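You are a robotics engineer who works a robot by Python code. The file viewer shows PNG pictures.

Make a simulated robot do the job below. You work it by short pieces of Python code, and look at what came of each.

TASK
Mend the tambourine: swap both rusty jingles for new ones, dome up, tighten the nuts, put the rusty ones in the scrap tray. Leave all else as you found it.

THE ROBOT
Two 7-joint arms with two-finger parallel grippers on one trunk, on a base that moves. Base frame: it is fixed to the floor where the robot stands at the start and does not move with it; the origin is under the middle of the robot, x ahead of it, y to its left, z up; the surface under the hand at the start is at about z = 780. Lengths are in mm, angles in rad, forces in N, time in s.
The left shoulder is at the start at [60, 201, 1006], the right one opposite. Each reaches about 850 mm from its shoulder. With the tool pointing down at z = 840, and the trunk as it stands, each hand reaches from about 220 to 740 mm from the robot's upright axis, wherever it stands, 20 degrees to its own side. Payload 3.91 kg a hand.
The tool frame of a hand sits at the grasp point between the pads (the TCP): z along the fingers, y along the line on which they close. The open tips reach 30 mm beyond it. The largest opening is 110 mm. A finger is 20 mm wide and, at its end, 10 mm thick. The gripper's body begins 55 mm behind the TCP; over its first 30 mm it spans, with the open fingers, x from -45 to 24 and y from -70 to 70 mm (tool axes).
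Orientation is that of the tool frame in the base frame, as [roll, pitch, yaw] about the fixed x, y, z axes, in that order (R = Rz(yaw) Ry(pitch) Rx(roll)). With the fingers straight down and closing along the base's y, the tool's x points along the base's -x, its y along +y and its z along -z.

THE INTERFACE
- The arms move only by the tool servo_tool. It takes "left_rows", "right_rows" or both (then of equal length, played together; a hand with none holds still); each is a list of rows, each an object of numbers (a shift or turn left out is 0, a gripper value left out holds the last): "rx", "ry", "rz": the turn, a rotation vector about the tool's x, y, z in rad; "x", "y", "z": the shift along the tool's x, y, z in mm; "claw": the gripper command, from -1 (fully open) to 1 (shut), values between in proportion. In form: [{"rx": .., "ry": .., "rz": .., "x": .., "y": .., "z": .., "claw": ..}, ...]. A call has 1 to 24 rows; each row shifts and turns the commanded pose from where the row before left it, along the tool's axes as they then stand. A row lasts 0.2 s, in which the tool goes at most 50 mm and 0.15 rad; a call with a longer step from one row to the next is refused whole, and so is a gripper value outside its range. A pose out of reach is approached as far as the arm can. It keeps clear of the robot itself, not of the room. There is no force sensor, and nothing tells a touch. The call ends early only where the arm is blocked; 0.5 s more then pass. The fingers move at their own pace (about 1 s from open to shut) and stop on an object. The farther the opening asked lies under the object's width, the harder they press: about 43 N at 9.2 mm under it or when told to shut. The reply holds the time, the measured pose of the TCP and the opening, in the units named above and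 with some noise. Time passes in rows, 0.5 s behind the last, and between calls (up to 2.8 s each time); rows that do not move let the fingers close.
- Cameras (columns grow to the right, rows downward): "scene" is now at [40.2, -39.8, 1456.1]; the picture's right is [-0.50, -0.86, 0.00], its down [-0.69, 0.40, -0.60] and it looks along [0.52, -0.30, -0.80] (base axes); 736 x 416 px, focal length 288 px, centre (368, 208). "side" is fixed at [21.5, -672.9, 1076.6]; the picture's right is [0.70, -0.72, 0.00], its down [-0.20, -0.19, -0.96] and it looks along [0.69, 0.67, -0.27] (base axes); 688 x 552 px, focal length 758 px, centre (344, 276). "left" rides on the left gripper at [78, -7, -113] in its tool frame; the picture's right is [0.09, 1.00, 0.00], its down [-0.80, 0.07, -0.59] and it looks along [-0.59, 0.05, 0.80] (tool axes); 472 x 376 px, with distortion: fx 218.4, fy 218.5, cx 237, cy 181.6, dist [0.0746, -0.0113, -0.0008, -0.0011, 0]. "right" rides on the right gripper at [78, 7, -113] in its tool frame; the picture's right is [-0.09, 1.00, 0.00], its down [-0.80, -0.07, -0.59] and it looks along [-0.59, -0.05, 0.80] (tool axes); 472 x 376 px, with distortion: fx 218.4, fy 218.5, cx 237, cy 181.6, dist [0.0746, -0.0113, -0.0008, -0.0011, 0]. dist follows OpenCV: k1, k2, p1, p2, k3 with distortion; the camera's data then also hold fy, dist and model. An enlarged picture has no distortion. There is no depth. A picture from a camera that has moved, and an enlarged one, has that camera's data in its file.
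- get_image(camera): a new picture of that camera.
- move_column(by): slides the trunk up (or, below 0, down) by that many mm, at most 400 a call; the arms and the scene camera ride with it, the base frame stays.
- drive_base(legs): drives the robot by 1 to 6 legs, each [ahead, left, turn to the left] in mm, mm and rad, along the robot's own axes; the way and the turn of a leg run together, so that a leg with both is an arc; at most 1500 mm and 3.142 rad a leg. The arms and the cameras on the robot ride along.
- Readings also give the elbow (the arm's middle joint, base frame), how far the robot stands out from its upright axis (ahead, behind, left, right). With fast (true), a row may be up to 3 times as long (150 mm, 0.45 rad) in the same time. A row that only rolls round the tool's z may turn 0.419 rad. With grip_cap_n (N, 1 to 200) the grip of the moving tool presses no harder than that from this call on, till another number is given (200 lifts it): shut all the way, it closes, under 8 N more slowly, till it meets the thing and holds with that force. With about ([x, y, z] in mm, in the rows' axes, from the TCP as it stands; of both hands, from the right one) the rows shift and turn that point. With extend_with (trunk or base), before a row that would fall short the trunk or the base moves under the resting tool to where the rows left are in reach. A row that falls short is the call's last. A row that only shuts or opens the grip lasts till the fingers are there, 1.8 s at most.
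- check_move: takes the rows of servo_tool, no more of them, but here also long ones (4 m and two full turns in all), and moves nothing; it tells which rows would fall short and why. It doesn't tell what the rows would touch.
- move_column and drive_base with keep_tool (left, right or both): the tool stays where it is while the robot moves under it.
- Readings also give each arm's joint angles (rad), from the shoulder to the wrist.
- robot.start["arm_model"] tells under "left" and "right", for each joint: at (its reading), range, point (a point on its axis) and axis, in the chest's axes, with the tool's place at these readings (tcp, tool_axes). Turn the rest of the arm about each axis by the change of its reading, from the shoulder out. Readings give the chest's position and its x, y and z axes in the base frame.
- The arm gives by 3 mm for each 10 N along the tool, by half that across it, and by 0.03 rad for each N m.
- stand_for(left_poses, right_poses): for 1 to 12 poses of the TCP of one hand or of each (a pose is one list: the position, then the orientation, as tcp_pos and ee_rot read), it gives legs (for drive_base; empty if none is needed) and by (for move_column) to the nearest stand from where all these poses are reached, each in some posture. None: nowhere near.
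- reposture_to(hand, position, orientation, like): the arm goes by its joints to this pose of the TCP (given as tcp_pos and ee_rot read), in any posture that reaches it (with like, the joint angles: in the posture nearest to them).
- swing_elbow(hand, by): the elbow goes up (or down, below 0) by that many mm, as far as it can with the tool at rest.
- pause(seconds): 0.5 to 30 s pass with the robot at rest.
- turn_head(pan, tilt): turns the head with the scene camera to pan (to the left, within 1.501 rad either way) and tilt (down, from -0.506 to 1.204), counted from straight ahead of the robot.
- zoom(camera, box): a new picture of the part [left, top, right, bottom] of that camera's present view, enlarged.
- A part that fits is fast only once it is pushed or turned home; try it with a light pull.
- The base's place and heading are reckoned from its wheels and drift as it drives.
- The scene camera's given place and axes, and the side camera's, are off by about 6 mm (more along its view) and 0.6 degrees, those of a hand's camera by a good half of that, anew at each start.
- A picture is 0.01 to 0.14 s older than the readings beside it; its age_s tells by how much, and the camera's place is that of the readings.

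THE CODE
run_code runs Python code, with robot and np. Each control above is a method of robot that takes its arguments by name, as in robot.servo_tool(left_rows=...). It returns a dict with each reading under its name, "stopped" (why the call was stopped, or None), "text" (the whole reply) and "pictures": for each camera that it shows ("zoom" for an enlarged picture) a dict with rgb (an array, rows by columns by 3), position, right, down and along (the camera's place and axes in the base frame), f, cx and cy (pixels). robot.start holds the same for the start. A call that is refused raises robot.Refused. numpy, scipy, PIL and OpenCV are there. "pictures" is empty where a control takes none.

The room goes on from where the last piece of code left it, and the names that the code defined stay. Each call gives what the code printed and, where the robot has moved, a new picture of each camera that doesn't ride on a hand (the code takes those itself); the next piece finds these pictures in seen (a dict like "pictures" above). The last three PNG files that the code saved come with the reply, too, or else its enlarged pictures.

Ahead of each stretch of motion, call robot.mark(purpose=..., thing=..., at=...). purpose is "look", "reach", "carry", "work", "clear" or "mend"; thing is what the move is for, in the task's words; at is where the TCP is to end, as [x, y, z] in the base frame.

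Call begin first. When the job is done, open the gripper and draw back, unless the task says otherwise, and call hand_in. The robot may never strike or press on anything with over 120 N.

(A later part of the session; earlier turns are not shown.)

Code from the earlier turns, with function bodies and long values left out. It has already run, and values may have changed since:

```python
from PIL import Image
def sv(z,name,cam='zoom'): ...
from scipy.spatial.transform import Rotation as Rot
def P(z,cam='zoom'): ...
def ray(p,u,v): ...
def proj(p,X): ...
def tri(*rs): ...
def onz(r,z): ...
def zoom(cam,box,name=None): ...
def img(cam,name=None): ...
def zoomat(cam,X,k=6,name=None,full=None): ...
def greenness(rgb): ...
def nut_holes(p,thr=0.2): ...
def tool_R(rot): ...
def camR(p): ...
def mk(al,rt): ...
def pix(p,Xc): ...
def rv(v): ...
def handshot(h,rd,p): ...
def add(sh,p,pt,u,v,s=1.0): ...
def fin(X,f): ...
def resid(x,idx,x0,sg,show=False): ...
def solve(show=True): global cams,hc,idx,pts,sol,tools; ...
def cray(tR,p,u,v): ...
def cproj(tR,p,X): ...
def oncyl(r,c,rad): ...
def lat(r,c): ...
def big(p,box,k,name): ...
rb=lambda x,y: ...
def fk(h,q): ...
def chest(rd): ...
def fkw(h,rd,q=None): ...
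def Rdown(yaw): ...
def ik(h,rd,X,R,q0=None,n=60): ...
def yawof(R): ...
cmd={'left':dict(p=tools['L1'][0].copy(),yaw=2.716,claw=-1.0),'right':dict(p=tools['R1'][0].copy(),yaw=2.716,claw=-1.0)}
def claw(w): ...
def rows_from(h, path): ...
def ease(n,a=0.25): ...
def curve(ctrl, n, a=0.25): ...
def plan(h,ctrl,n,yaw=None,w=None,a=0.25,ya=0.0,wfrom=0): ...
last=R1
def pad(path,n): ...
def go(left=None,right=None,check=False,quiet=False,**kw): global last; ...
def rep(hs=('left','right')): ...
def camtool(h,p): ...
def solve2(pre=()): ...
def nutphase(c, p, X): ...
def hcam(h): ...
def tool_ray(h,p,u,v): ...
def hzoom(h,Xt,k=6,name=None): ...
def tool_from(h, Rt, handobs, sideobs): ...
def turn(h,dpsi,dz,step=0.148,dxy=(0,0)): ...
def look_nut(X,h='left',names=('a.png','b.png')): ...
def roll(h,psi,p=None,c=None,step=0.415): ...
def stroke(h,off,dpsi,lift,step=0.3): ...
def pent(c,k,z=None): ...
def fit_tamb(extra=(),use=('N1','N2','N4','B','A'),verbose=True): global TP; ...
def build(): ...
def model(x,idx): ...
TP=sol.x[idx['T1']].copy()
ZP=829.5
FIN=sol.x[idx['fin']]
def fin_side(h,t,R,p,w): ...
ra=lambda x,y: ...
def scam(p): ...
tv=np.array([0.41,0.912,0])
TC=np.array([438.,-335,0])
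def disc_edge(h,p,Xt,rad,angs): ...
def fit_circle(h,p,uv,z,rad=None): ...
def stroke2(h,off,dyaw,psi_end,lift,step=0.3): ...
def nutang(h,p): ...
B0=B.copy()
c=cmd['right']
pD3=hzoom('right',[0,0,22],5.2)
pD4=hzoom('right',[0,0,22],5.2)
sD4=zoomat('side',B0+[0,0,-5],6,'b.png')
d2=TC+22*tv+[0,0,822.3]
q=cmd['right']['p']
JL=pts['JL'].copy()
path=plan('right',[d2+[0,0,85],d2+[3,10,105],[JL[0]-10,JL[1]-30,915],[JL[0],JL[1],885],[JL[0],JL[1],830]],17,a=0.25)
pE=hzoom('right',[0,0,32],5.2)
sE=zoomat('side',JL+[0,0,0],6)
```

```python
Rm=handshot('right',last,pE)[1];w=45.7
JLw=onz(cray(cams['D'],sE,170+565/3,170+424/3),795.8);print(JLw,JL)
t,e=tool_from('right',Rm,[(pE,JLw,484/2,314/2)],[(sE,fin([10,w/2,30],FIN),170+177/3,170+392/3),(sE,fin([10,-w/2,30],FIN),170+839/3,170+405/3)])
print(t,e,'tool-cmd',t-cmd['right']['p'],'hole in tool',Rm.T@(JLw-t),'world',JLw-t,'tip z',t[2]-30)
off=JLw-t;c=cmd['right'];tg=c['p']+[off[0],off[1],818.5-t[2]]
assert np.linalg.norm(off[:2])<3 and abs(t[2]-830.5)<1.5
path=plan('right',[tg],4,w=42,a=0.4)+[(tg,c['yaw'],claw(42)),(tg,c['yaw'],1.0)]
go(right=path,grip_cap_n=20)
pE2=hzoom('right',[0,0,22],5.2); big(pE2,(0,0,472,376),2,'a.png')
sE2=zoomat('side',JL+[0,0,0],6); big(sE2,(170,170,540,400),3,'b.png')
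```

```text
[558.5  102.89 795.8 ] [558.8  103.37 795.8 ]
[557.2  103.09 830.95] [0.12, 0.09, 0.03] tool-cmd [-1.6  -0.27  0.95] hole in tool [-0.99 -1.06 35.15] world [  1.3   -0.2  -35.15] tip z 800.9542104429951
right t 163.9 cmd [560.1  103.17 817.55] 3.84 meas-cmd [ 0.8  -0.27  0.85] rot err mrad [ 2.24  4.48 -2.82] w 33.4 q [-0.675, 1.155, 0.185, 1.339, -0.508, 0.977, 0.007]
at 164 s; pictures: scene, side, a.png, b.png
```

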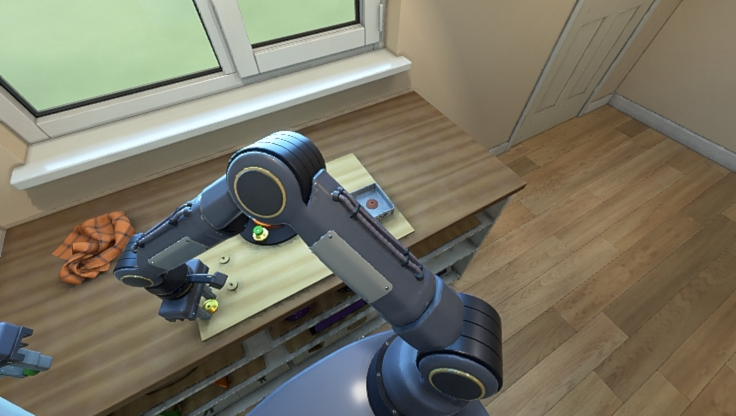

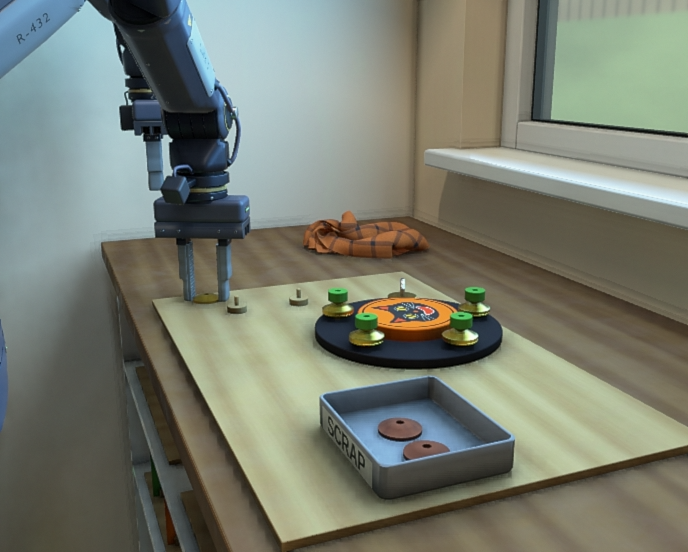

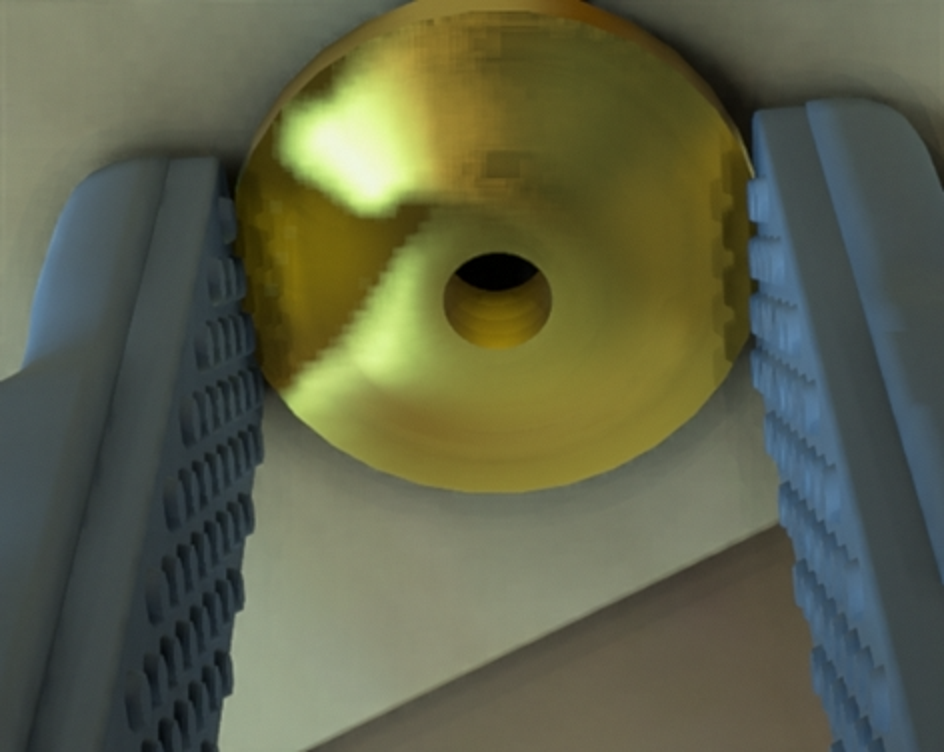

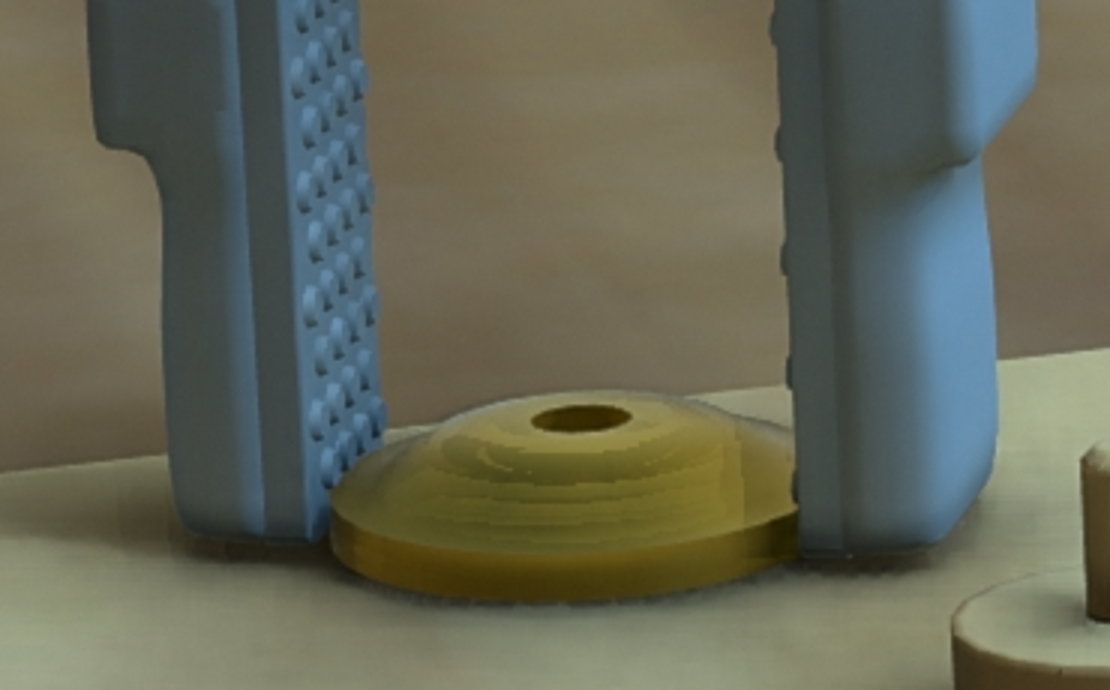

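```python
fit_tamb(extra=[(sD4,'B',ZP,351,294.5)],use=('N1','N2','N4','A'));PB=pent(TP,'B',ZP);print(PB)
c=cmd['right'];q=c['p'];e_=PB-Rdown(c['yaw'])@[1.0,0,0]+[0.5,0.3,0]
robot.mark(purpose='carry',thing='new jingle to the far post',at=[float(e_[0]),float(e_[1]),838.])
path=plan('right',[q+[0,0,70],q+[8,-10,85],[e_[0]-2,e_[1]+3,905],[e_[0],e_[1],863.0]],13,a=0.3)
print(np.round([p[0] for p in path]))
go(right=path)
fr=img('right','r.png')
pF=hzoom('right',[5,0,35],4); big(pF,(0,0,472,376),2,'a.png')
sF=zoomat('side',B0+[0,0,-5],6); big(sF,(170,170,540,440),3,'b.png')
```

```text
tamb shift [ 0.29 -9.81] deg -3.57 ['B', 'N1', 'N2', 'N4', 'A'] [ 0.9  -0.82  0.15 -0.34  0.34 -0.02 -1.39  0.11  0.02  0.35]
[ 697.09 -109.09  829.5 ]
[[ 560.  103.  823.]
 [ 561.  102.  837.]
 [ 564.   97.  859.]
 [ 577.   79.  879.]
 [ 593.   53.  888.]
 [ 611.   26.  892.]
 [ 628.   -1.  894.]
 [ 646.  -28.  893.]
 [ 664.  -54.  890.]
 [ 680.  -80.  884.]
 [ 691.  -97.  877.]
 [ 697. -106.  868.]
 [ 698. -108.  863.]]
right t 166.9 cmd [ 698.35 -108.15  863.  ] 3.84 meas-cmd [-0.85 -0.35  0.3 ] rot err mrad [ 2.24  4.48 -2.82] w 33.4 q [-0.349, 1.278, 0.171, 0.684, -0.494, 1.363, -0.564]
at 167 s; pictures: scene, side, r.png, a.png, b.png
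```

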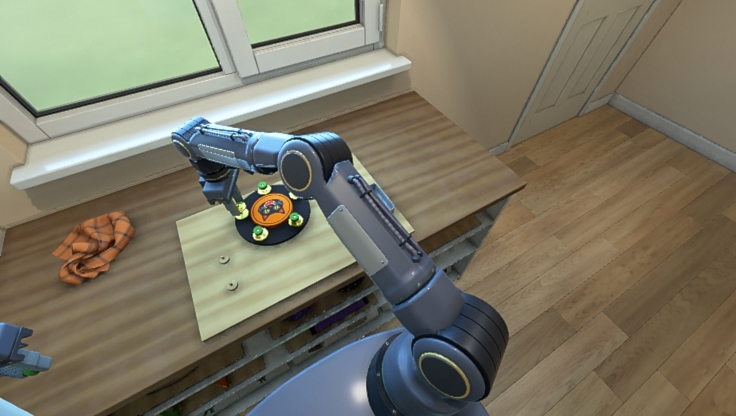

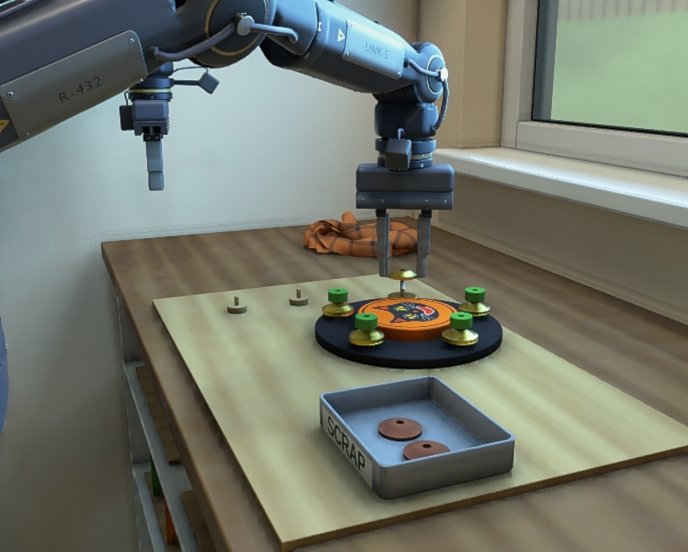

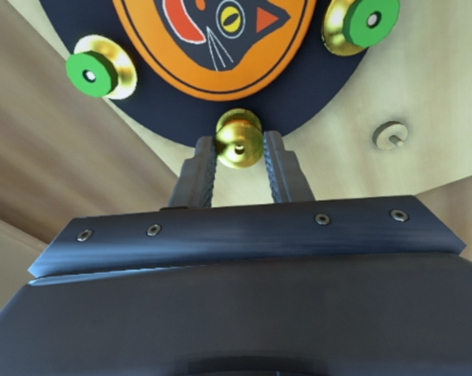

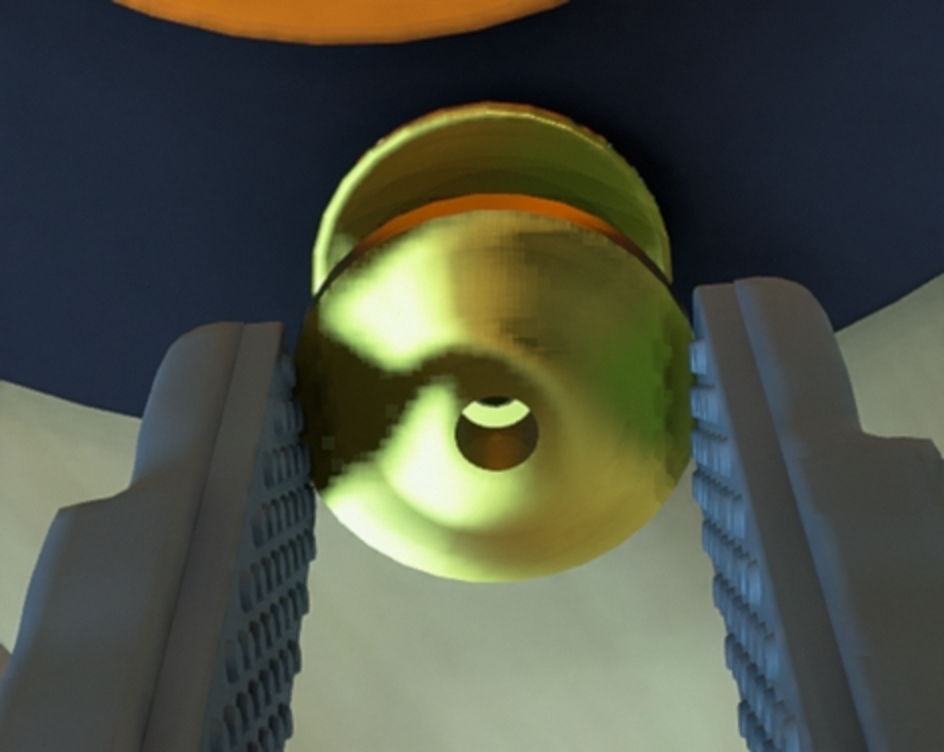

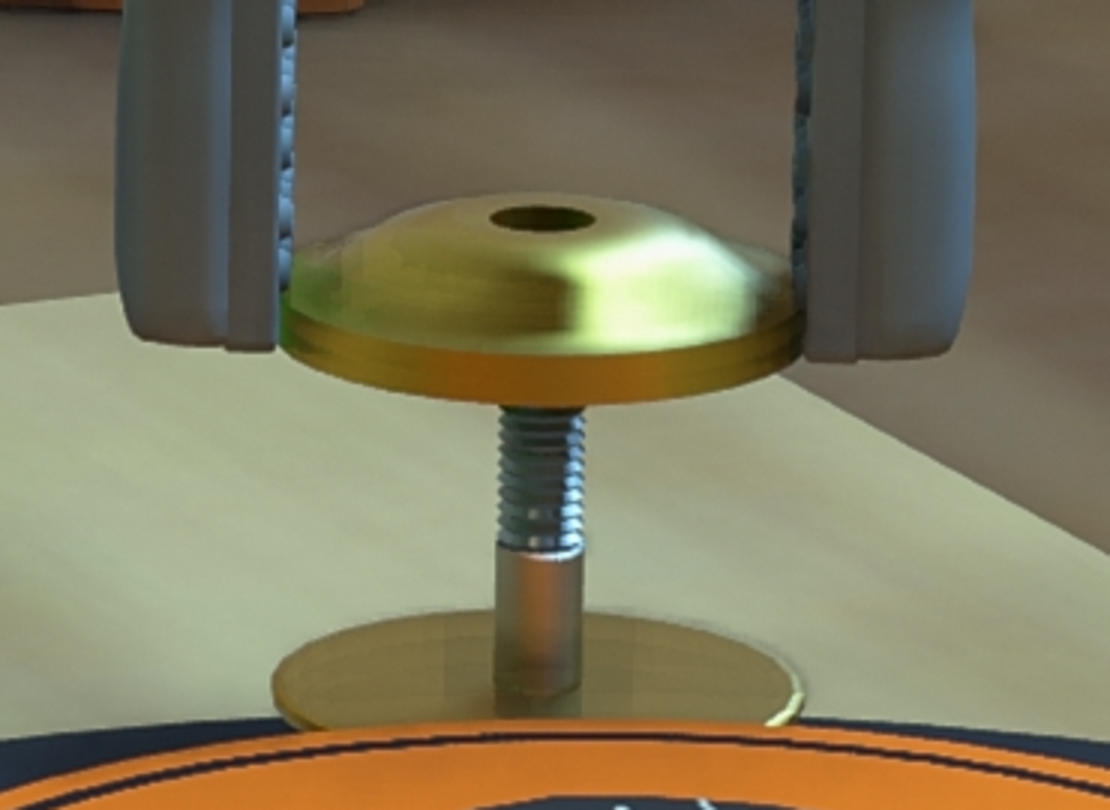

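```python
Rm=handshot('right',last,pF)[1];w=33.4
ho=[]
for k in('N1','N4'):
    p=zoomat('right',pent(TP,k),6,full=fr);hs=nut_holes(p)
    if hs: ho.append((p,pent(TP,k),hs[0][0],hs[0][1]))
so=[(sF,fin([10,w/2,30],FIN),170+276/3,170+352/3),(sF,fin([10,-w/2,30],FIN),170+806/3,170+361/3)]
t,e=tool_from('right',Rm,ho,so)
print(t,e,'tool-cmd',t-cmd['right']['p'],'post in tool',Rm.T@(PB-t))
H,e=tri(cray(cams['D'],sF,170+542.5/3,170+218/3),(t+Rm@hc['right'][0],Rm@tool_ray('right',pF,496.5/2,434/2)[1]));print('hole',H,e,'in tool',Rm.T@(H-t),'post-hole',PB-H)
Xd=Rm.T@(pent(TP,'B',806.9)-t);uv=disc_edge('right',pF,Xd,18,np.arange(-85,86,5))
print(Xd,fit_circle('right',pF,uv,Xd[2]),fit_circle('right',pF,uv,Xd[2],18.1))
print('side: post',lat(cray(cams['D'],sF,170+541/3,170+480/3),PB),'hole',lat(cray(cams['D'],sF,170+542.5/3,170+218/3),PB))
print(Rot.from_matrix(Rm@Rdown(3.84).T).as_rotvec()*1000)
Image.fromarray(np.zeros((8,8,3),np.uint8)).save('n.png')
```

```text
[ 697.03 -108.96  863.42] [0.48, 0.21, 0.23, 0.13] tool-cmd [-1.32 -0.81  0.42] post in tool [-0.03 -0.28 33.92]
hole [ 696.05 -109.53  840.42] [0.06, 0.06] in tool [ 1.07  0.09 23.  ] post-hole [  1.04   0.44 -10.92]
[-0.09 -0.38 56.51] (array([-0.11, -0.21, 18.16]), np.float64(0.05529700097690696)) (array([-0.04, -0.21]), np.float64(0.05923114099790942))
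side: post -0.19389960282359414 hole -0.3817948761175351
[ 1.7   4.55 -1.35]
at 167 s; pictures: n.png
```

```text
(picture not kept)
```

```python
c=cmd['right'];q=c['p']+Rdown(c['yaw'])@[-1.15,-0.27,0.6]
go(right=[(q,c['yaw'],1.0),(q+[0,0,-1.6],c['yaw'],1.0)])
def align_B():
    fr=img('right');pF=hzoom('right',[5,0,35],4); big(pF,(0,0,472,376),2,'a.png')
    sF=zoomat('side',B0+[0,0,-5],6); big(sF,(170,170,540,440),3,'b.png')
    Rm=handshot('right',last,pF)[1];ho=[]
    for k in('N1','N4'):
        p=zoomat('right',pent(TP,k),6,full=fr);hs=nut_holes(p)
        if hs: ho.append((p,pent(TP,k),hs[0][0],hs[0][1]))
    t,e=tool_from('right',Rm,ho,[])
    Xd=Rm.T@(pent(TP,'B',806.9)-t);uv=disc_edge('right',pF,Xd,18,np.arange(-75,76,5))
    print(t,e,'post in tool',Rm.T@(PB-t),'disc',Xd,fit_circle('right',pF,uv,Xd[2],18.16))
    return pF,sF
pF2,sF2=align_B()
```

```text
right t 167.5 cmd [ 699.41 -107.62  860.8 ] 3.84 meas-cmd [ 0.99 -0.38  0.3 ] rot err mrad [ 2.24  4.48 -2.82] w 33.4 q [-0.351, 1.29, 0.171, 0.665, -0.494, 1.368, -0.567]
[ 699.36 -107.98  861.96] [0.25, 0.25] post in tool [ 2.39  0.45 32.47] disc [ 2.34  0.34 55.07] (array([2.16, 0.37]), np.float64(0.04705269861454275))
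at 168 s; pictures: scene, side, a.png, b.png
```

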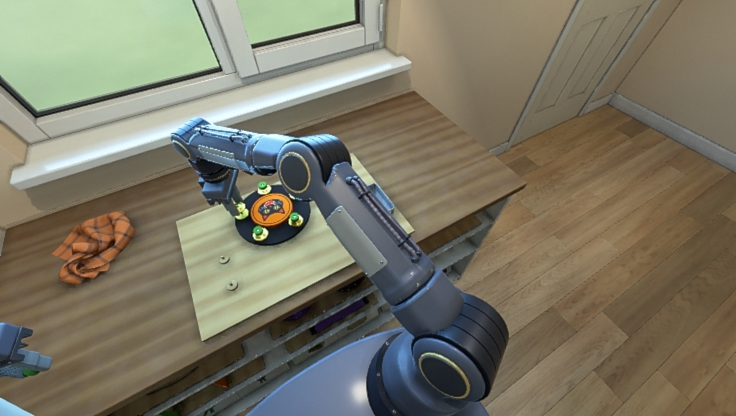

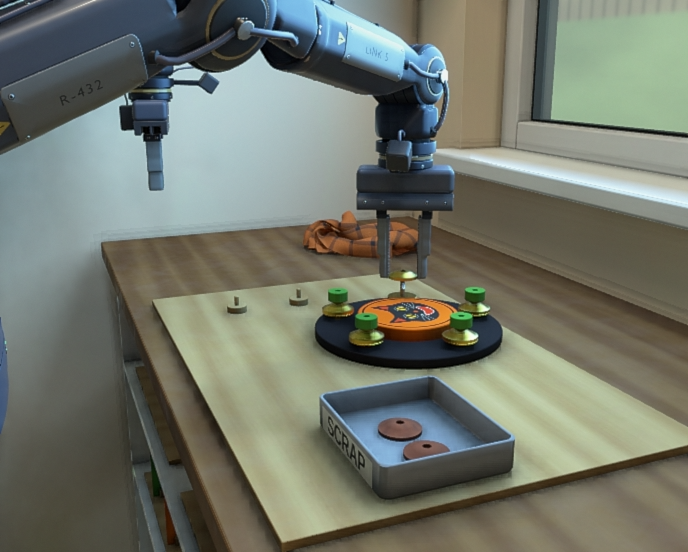

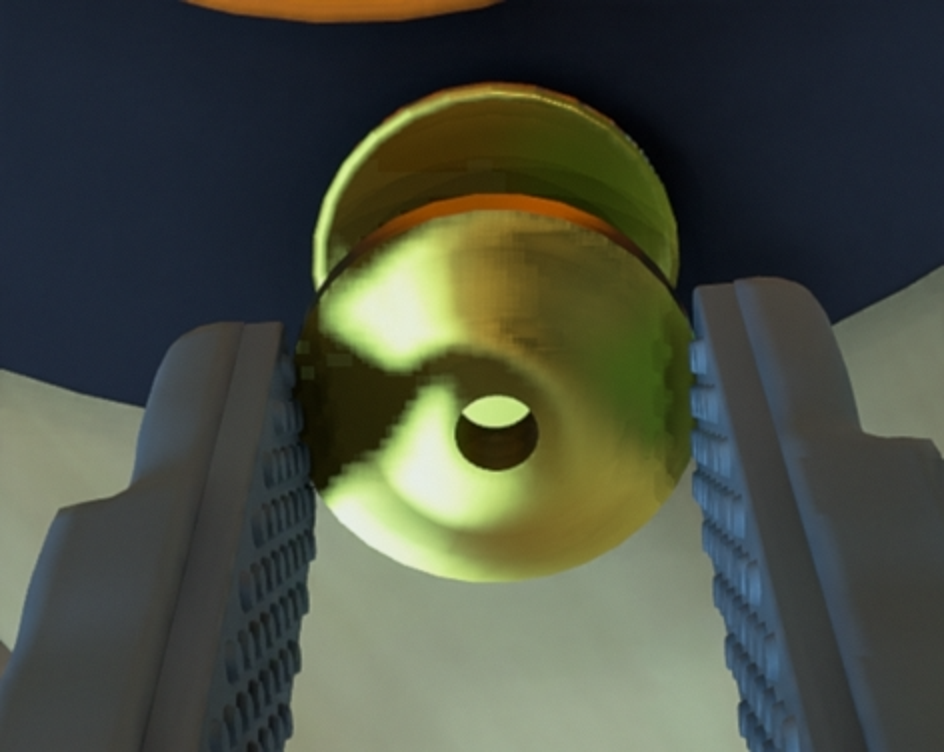

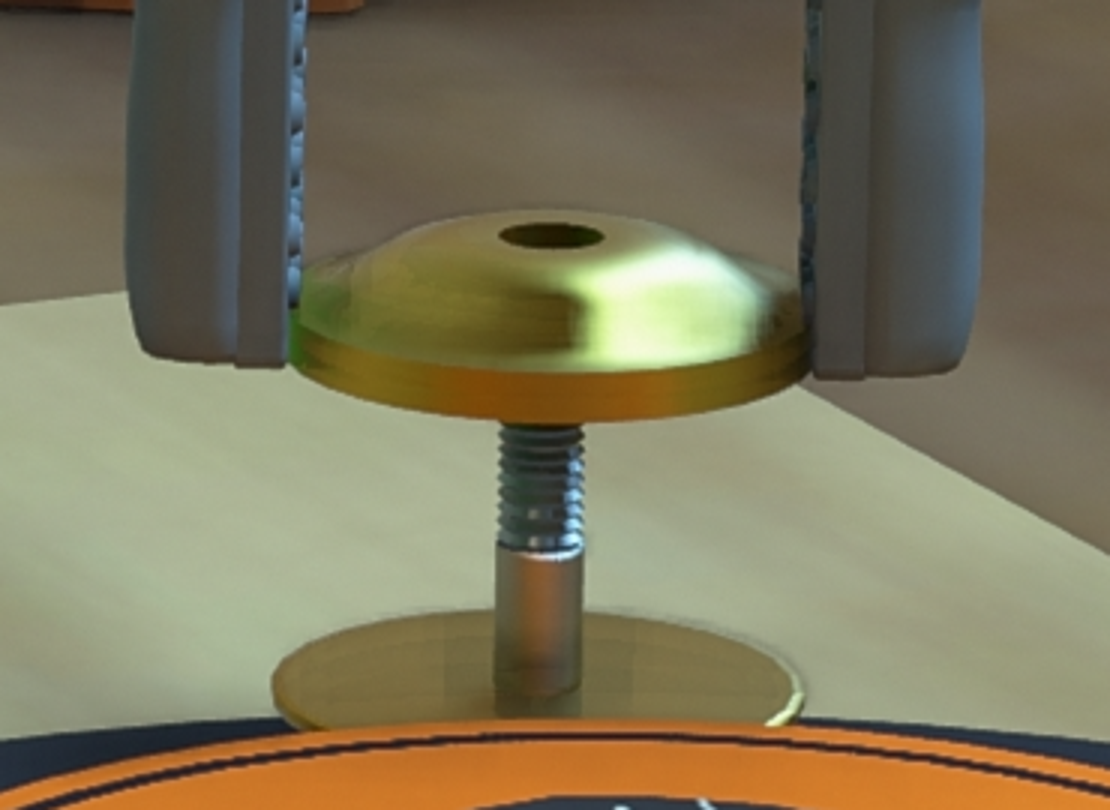

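```python
c=cmd['right'];q=c['p']+Rdown(c['yaw'])@[1.05,0.3,0.4]
go(right=[(q,c['yaw'],1.0),(q+[0,0,-0.4],c['yaw'],1.0)])
pF3,sF3=align_B()
```

```text
right t 168.0 cmd [ 698.41 -108.06  860.  ] 3.84 meas-cmd [0.89 0.16 1.9 ] rot err mrad [ 2.24  4.48 -2.82] w 33.4 q [-0.349, 1.286, 0.171, 0.675, -0.494, 1.365, -0.564]
[ 698.4  -108.02  862.03] [0.28, 0.28] post in tool [ 1.61 -0.14 32.53] disc [ 1.55 -0.25 55.13] (array([ 1.35, -0.29]), np.float64(0.0535163110072446))
at 168 s; pictures: scene, side, a.png, b.png
```

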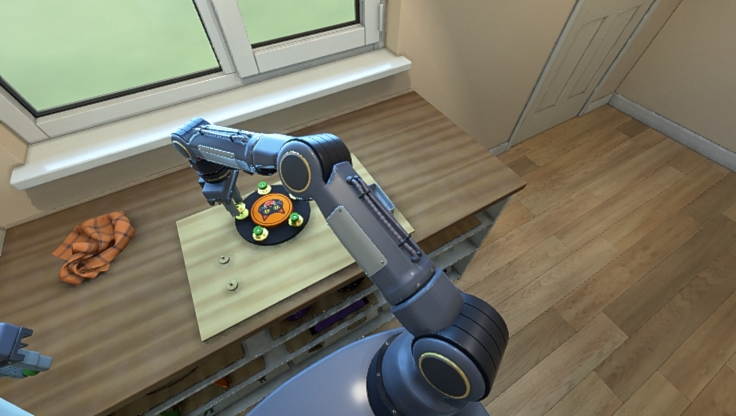

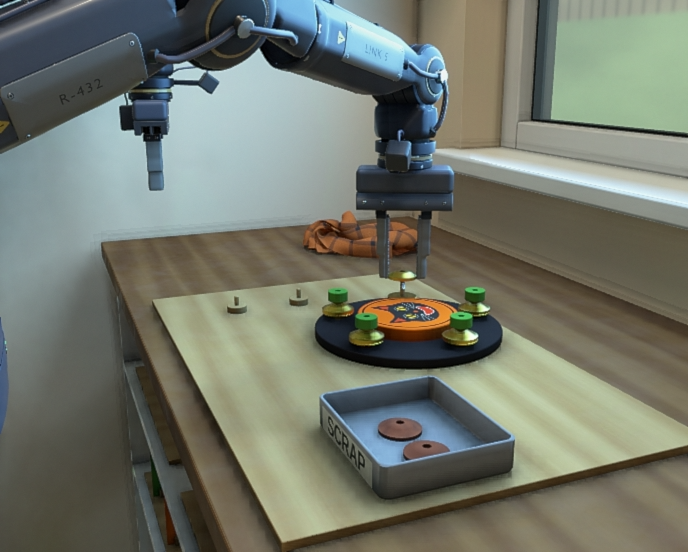

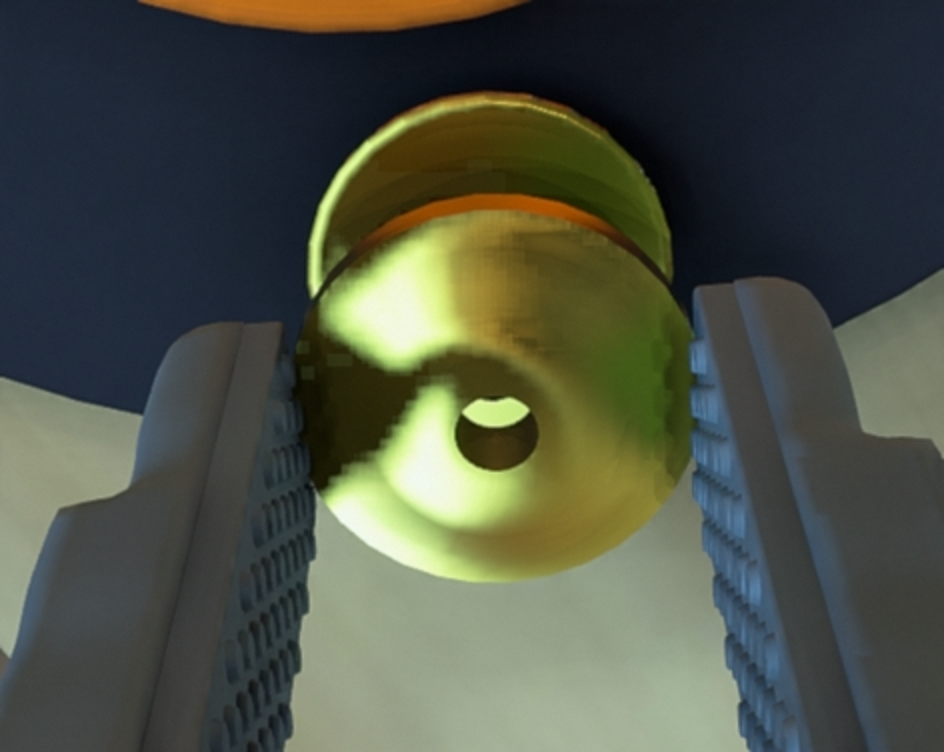

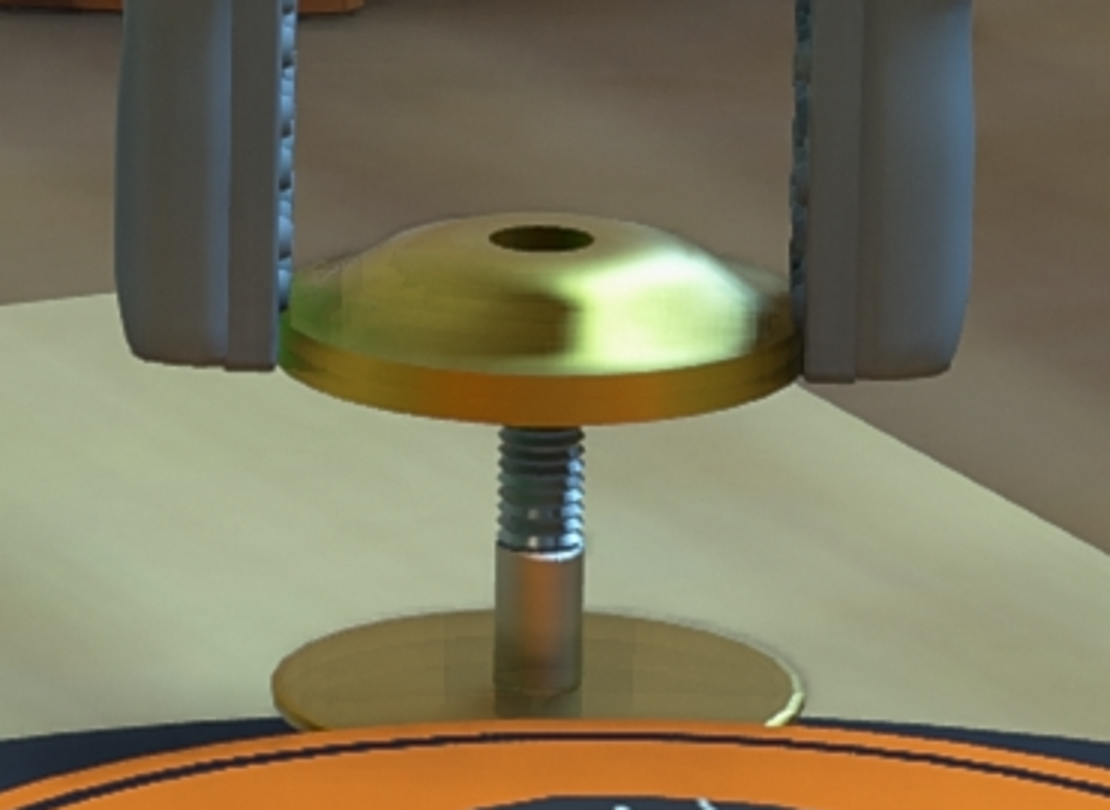

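```python
c=cmd['right'];tg=c['p']+Rdown(c['yaw'])@[0.3,-0.1,8.5]
go(right=plan('right',[tg],5,a=0.4))
pF4,sF4=align_B()
```

```text
right t 169.3 cmd [ 698.24 -108.33  851.5 ] 3.84 meas-cmd [0.86 1.03 2.6 ] rot err mrad [ 2.24  4.48 -2.82] w 33.4 q [-0.346, 1.297, 0.169, 0.679, -0.494, 1.347, -0.564]
[ 698.8  -108.73  853.65] [0.31, 0.31] post in tool [ 1.5   0.73 24.16] disc [ 1.46  0.63 46.76] (array([1.2 , 0.55]), np.float64(0.06062976422483564))
at 169 s; pictures: scene, side, a.png, b.png
```

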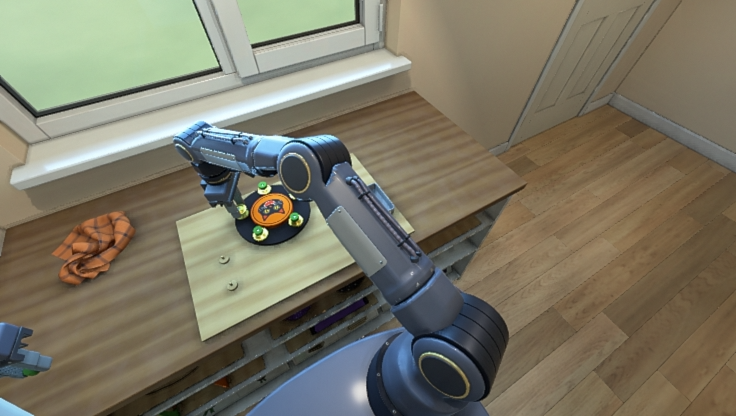

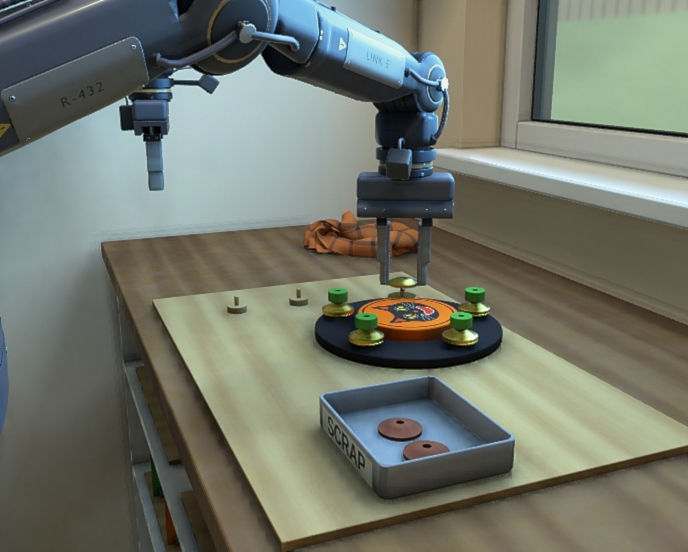

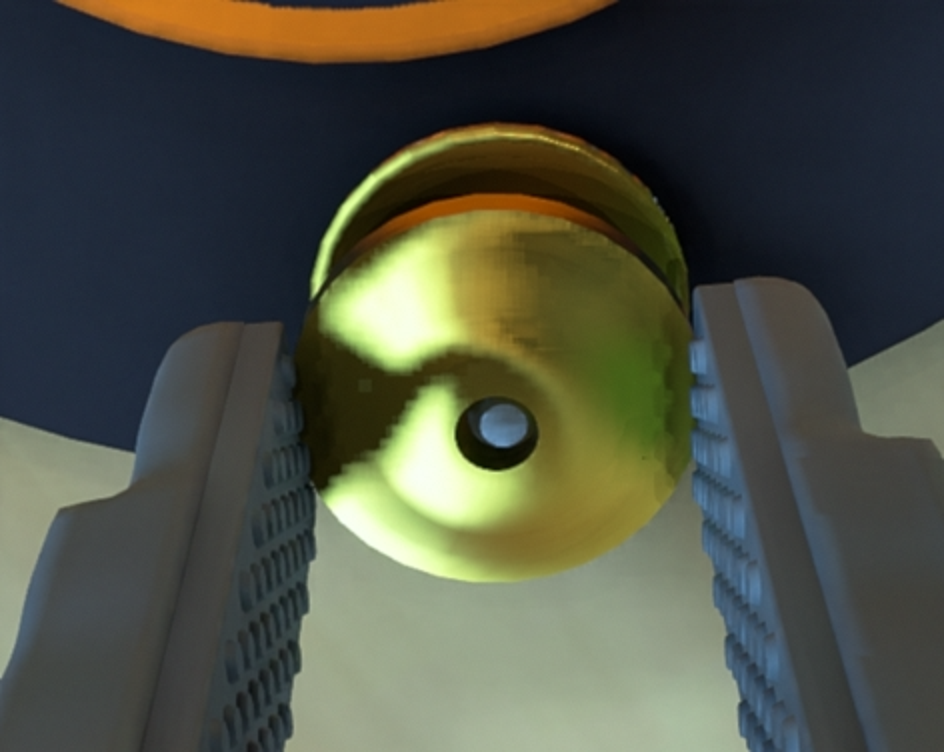

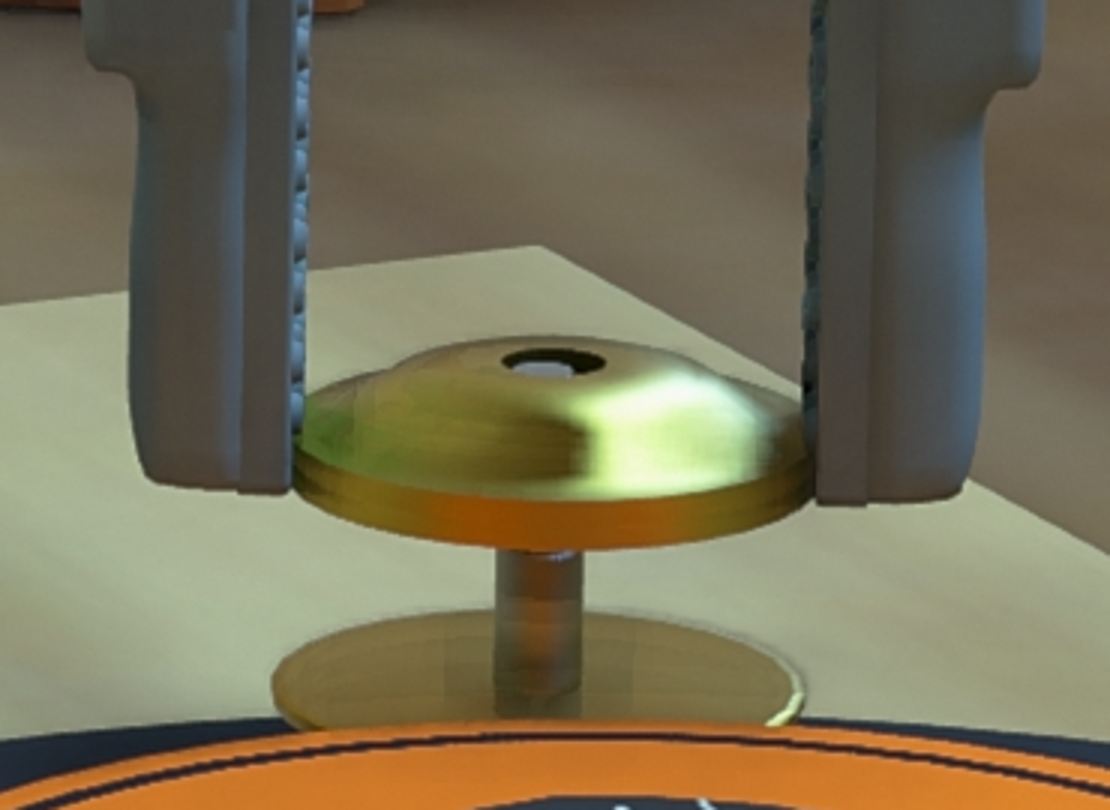

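```python
c=cmd['right'];q=c['p']+Rdown(c['yaw'])@[0.15,0.5,1.5];tg=q+[0,0,-13.0]
go(right=[(q,c['yaw'],1.0)]+[(q+(tg-q)*f,c['yaw'],1.0) for f in (0.2,0.45,0.7,0.9,1.0)])
pF5=hzoom('right',[5,0,25],4); big(pF5,(0,0,472,376),2,'a.png')
sF5=zoomat('side',B0+[0,0,-5],6); big(sF5,(170,170,540,440),3,'b.png')
```

```text
right t 171.1 cmd [ 697.81 -108.04  837.  ] 3.84 meas-cmd [ 0.59 -0.06  1.8 ] rot err mrad [ 3.52  2.95 -2.81] w 33.4 q [-0.337, 1.309, 0.164, 0.7, -0.497, 1.314, -0.559]
at 171 s; pictures: scene, side, a.png, b.png
```

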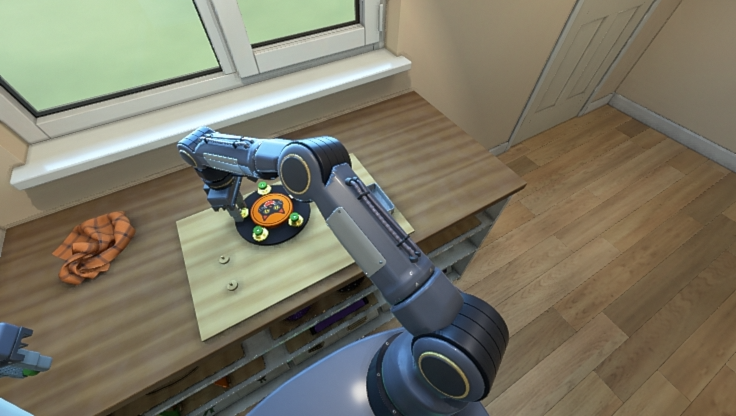

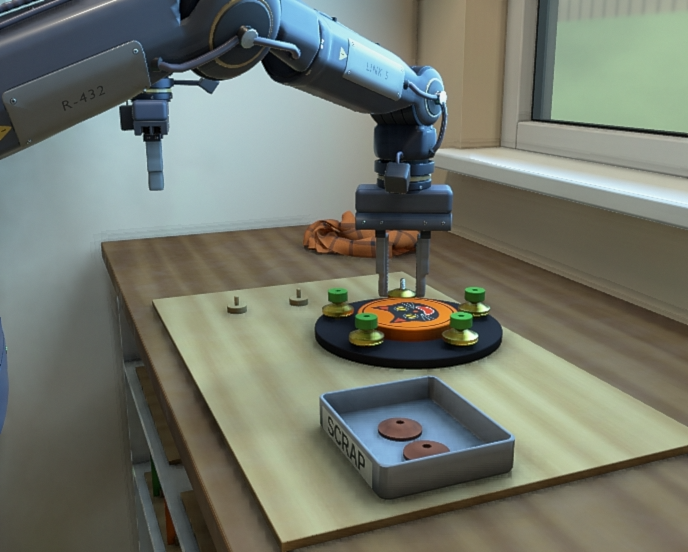

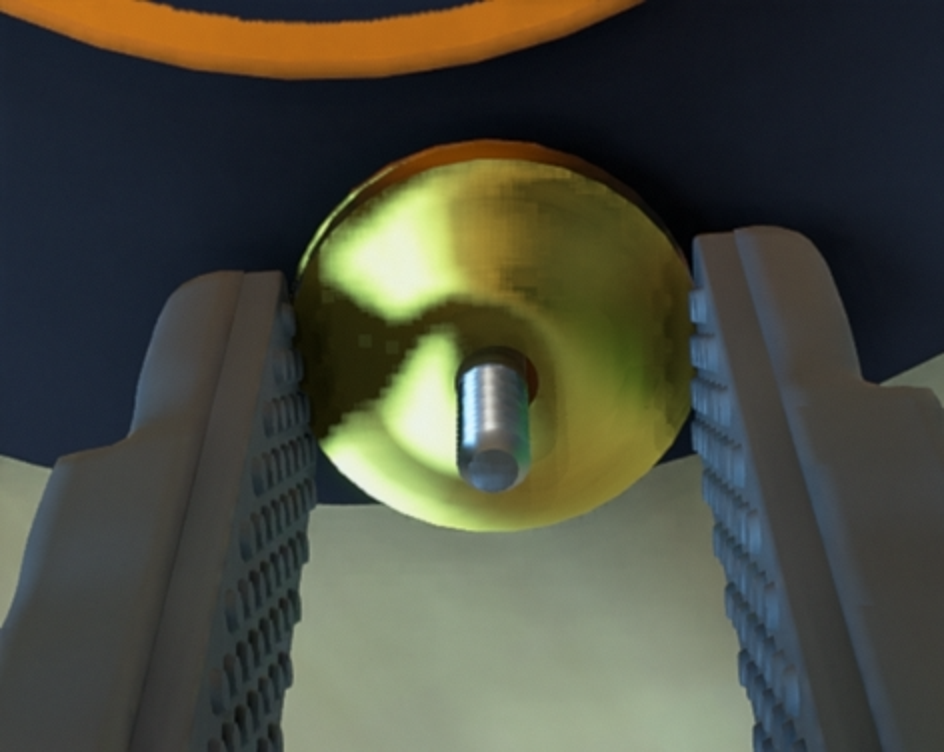

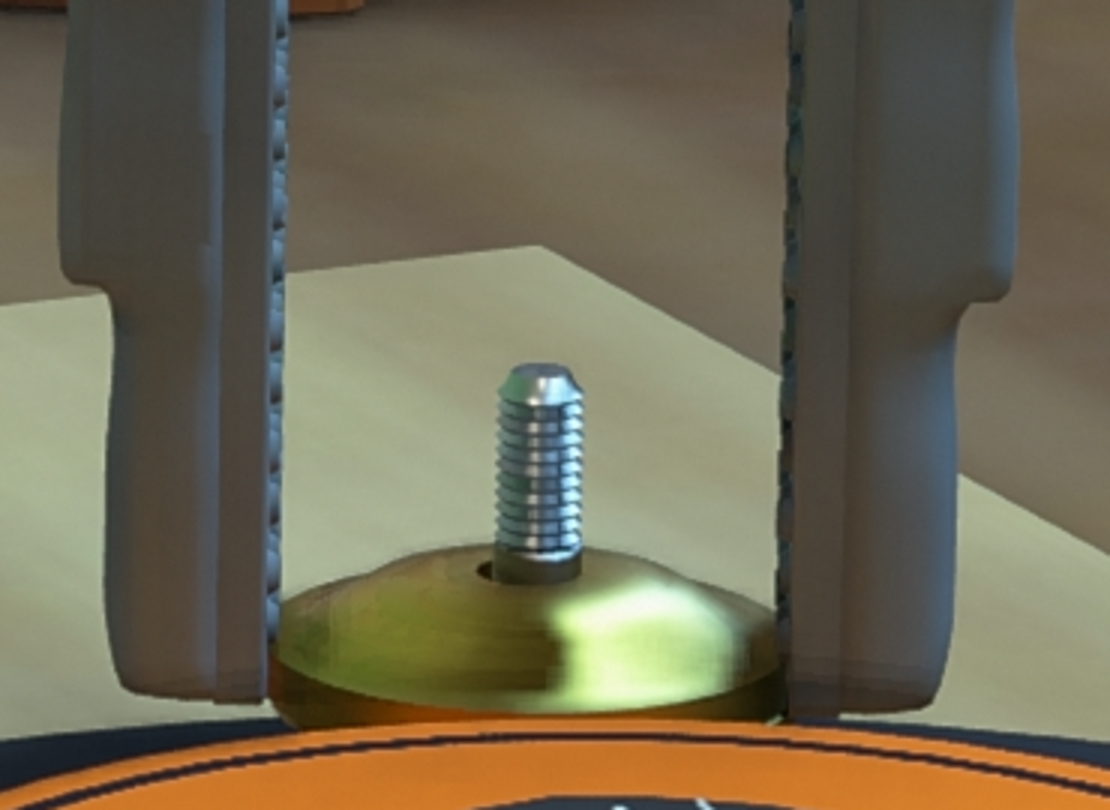

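```python
c=cmd['right'];q=c['p'].copy()
robot.mark(purpose='clear',thing='new jingle on the far post',at=[500,-400,940])
go(right=[(q,c['yaw'],claw(46))],quiet=True)
fit_tamb(extra=[(sF5,'B',ZP,170+541/3,170+371/3)],use=('N1','N2','N4','A'));PB=pent(TP,'B',ZP)
e_=PB-Rdown(5.68)@[-0.68,0.14,0]-[0.4,1.0,0]
robot.mark(purpose='carry',thing='nut back to the far post',at=[float(e_[0]),float(e_[1]),853.])
pr=plan('right',[q+[0,0,75],q+[-8,-12,105],[500,-400,940]],13,yaw=3.65,a=0.3)
pr=[(p,y if i>1 else c['yaw'],cl) for i,(p,y,cl) in enumerate(pr)]
pl=plan('left',[[e_[0]-8,e_[1]+60,935],[e_[0],e_[1],910],[e_[0],e_[1],867]],15,a=0.25)
pl=[(cmd['left']['p'].copy(),cmd['left']['yaw'],1.0)]*2+pl
print(np.round([np.linalg.norm((a[0]-b[0])[:2]) for a,b in zip(pl,pad(pr,17))]));print(np.round([p[0] for p in pr[:5]]));print(np.round([p[0] for p in pl[-5:]]))
go(pl,pr)
fl=img('left')
pG=hzoom('left',[3,0,30],5); big(pG,(0,0,472,376),2,'a.png')
sG=zoomat('side',B0+[0,0,-5],6); big(sG,(230,170,490,430),4,'b.png')
t3,Rt3=camtool('left',pG); print(t3-cmd['left']['p'],Rot.from_matrix(Rt3@Rdown(cmd['left']['yaw']).T).as_rotvec()*1000)
```

```text
tamb shift [ 0.23 -9.76] deg -3.51 ['B', 'N1', 'N2', 'N4', 'A'] [ 0.79  0.04 -0.48 -0.38  0.37 -0.07 -0.54 -0.06 -0.12  0.28]
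[442. 443. 443. 450. 454. 451. 450. 450. 452. 455. 448. 432. 407. 376. 357. 351. 350.]
[[ 698. -108.  845.]
 [ 697. -109.  863.]
 [ 692. -117.  891.]
 [ 673. -144.  915.]
 [ 650. -178.  927.]]
[[ 688.  -39.  915.]
 [ 693.  -77.  905.]
 [ 696. -101.  890.]
 [ 697. -110.  874.]
 [ 697. -110.  867.]]
left t 176.3 cmd [ 697.21 -110.26  867.  ] 5.68 meas-cmd [ 1.39 -3.04 -4.2 ] rot err mrad [ 2.7  -0.65 -0.82] w 20.5 q [-0.649, 1.335, -0.986, 0.846, 0.628, 1.318, 3.004]
right t 176.3 cmd [ 500. -400.  940.] 3.65 meas-cmd [ 2.5 -1.3  2.4] rot err mrad [ 2.37 -0.97  4.19] w 46.6 q [0.188, 0.67, 0.129, 1.21, -0.449, 1.264, -0.888]
[-0.51 -1.87 -2.23] [ 3.31 -0.81 -0.25]
at 176 s; pictures: scene, side, a.png, b.png
```

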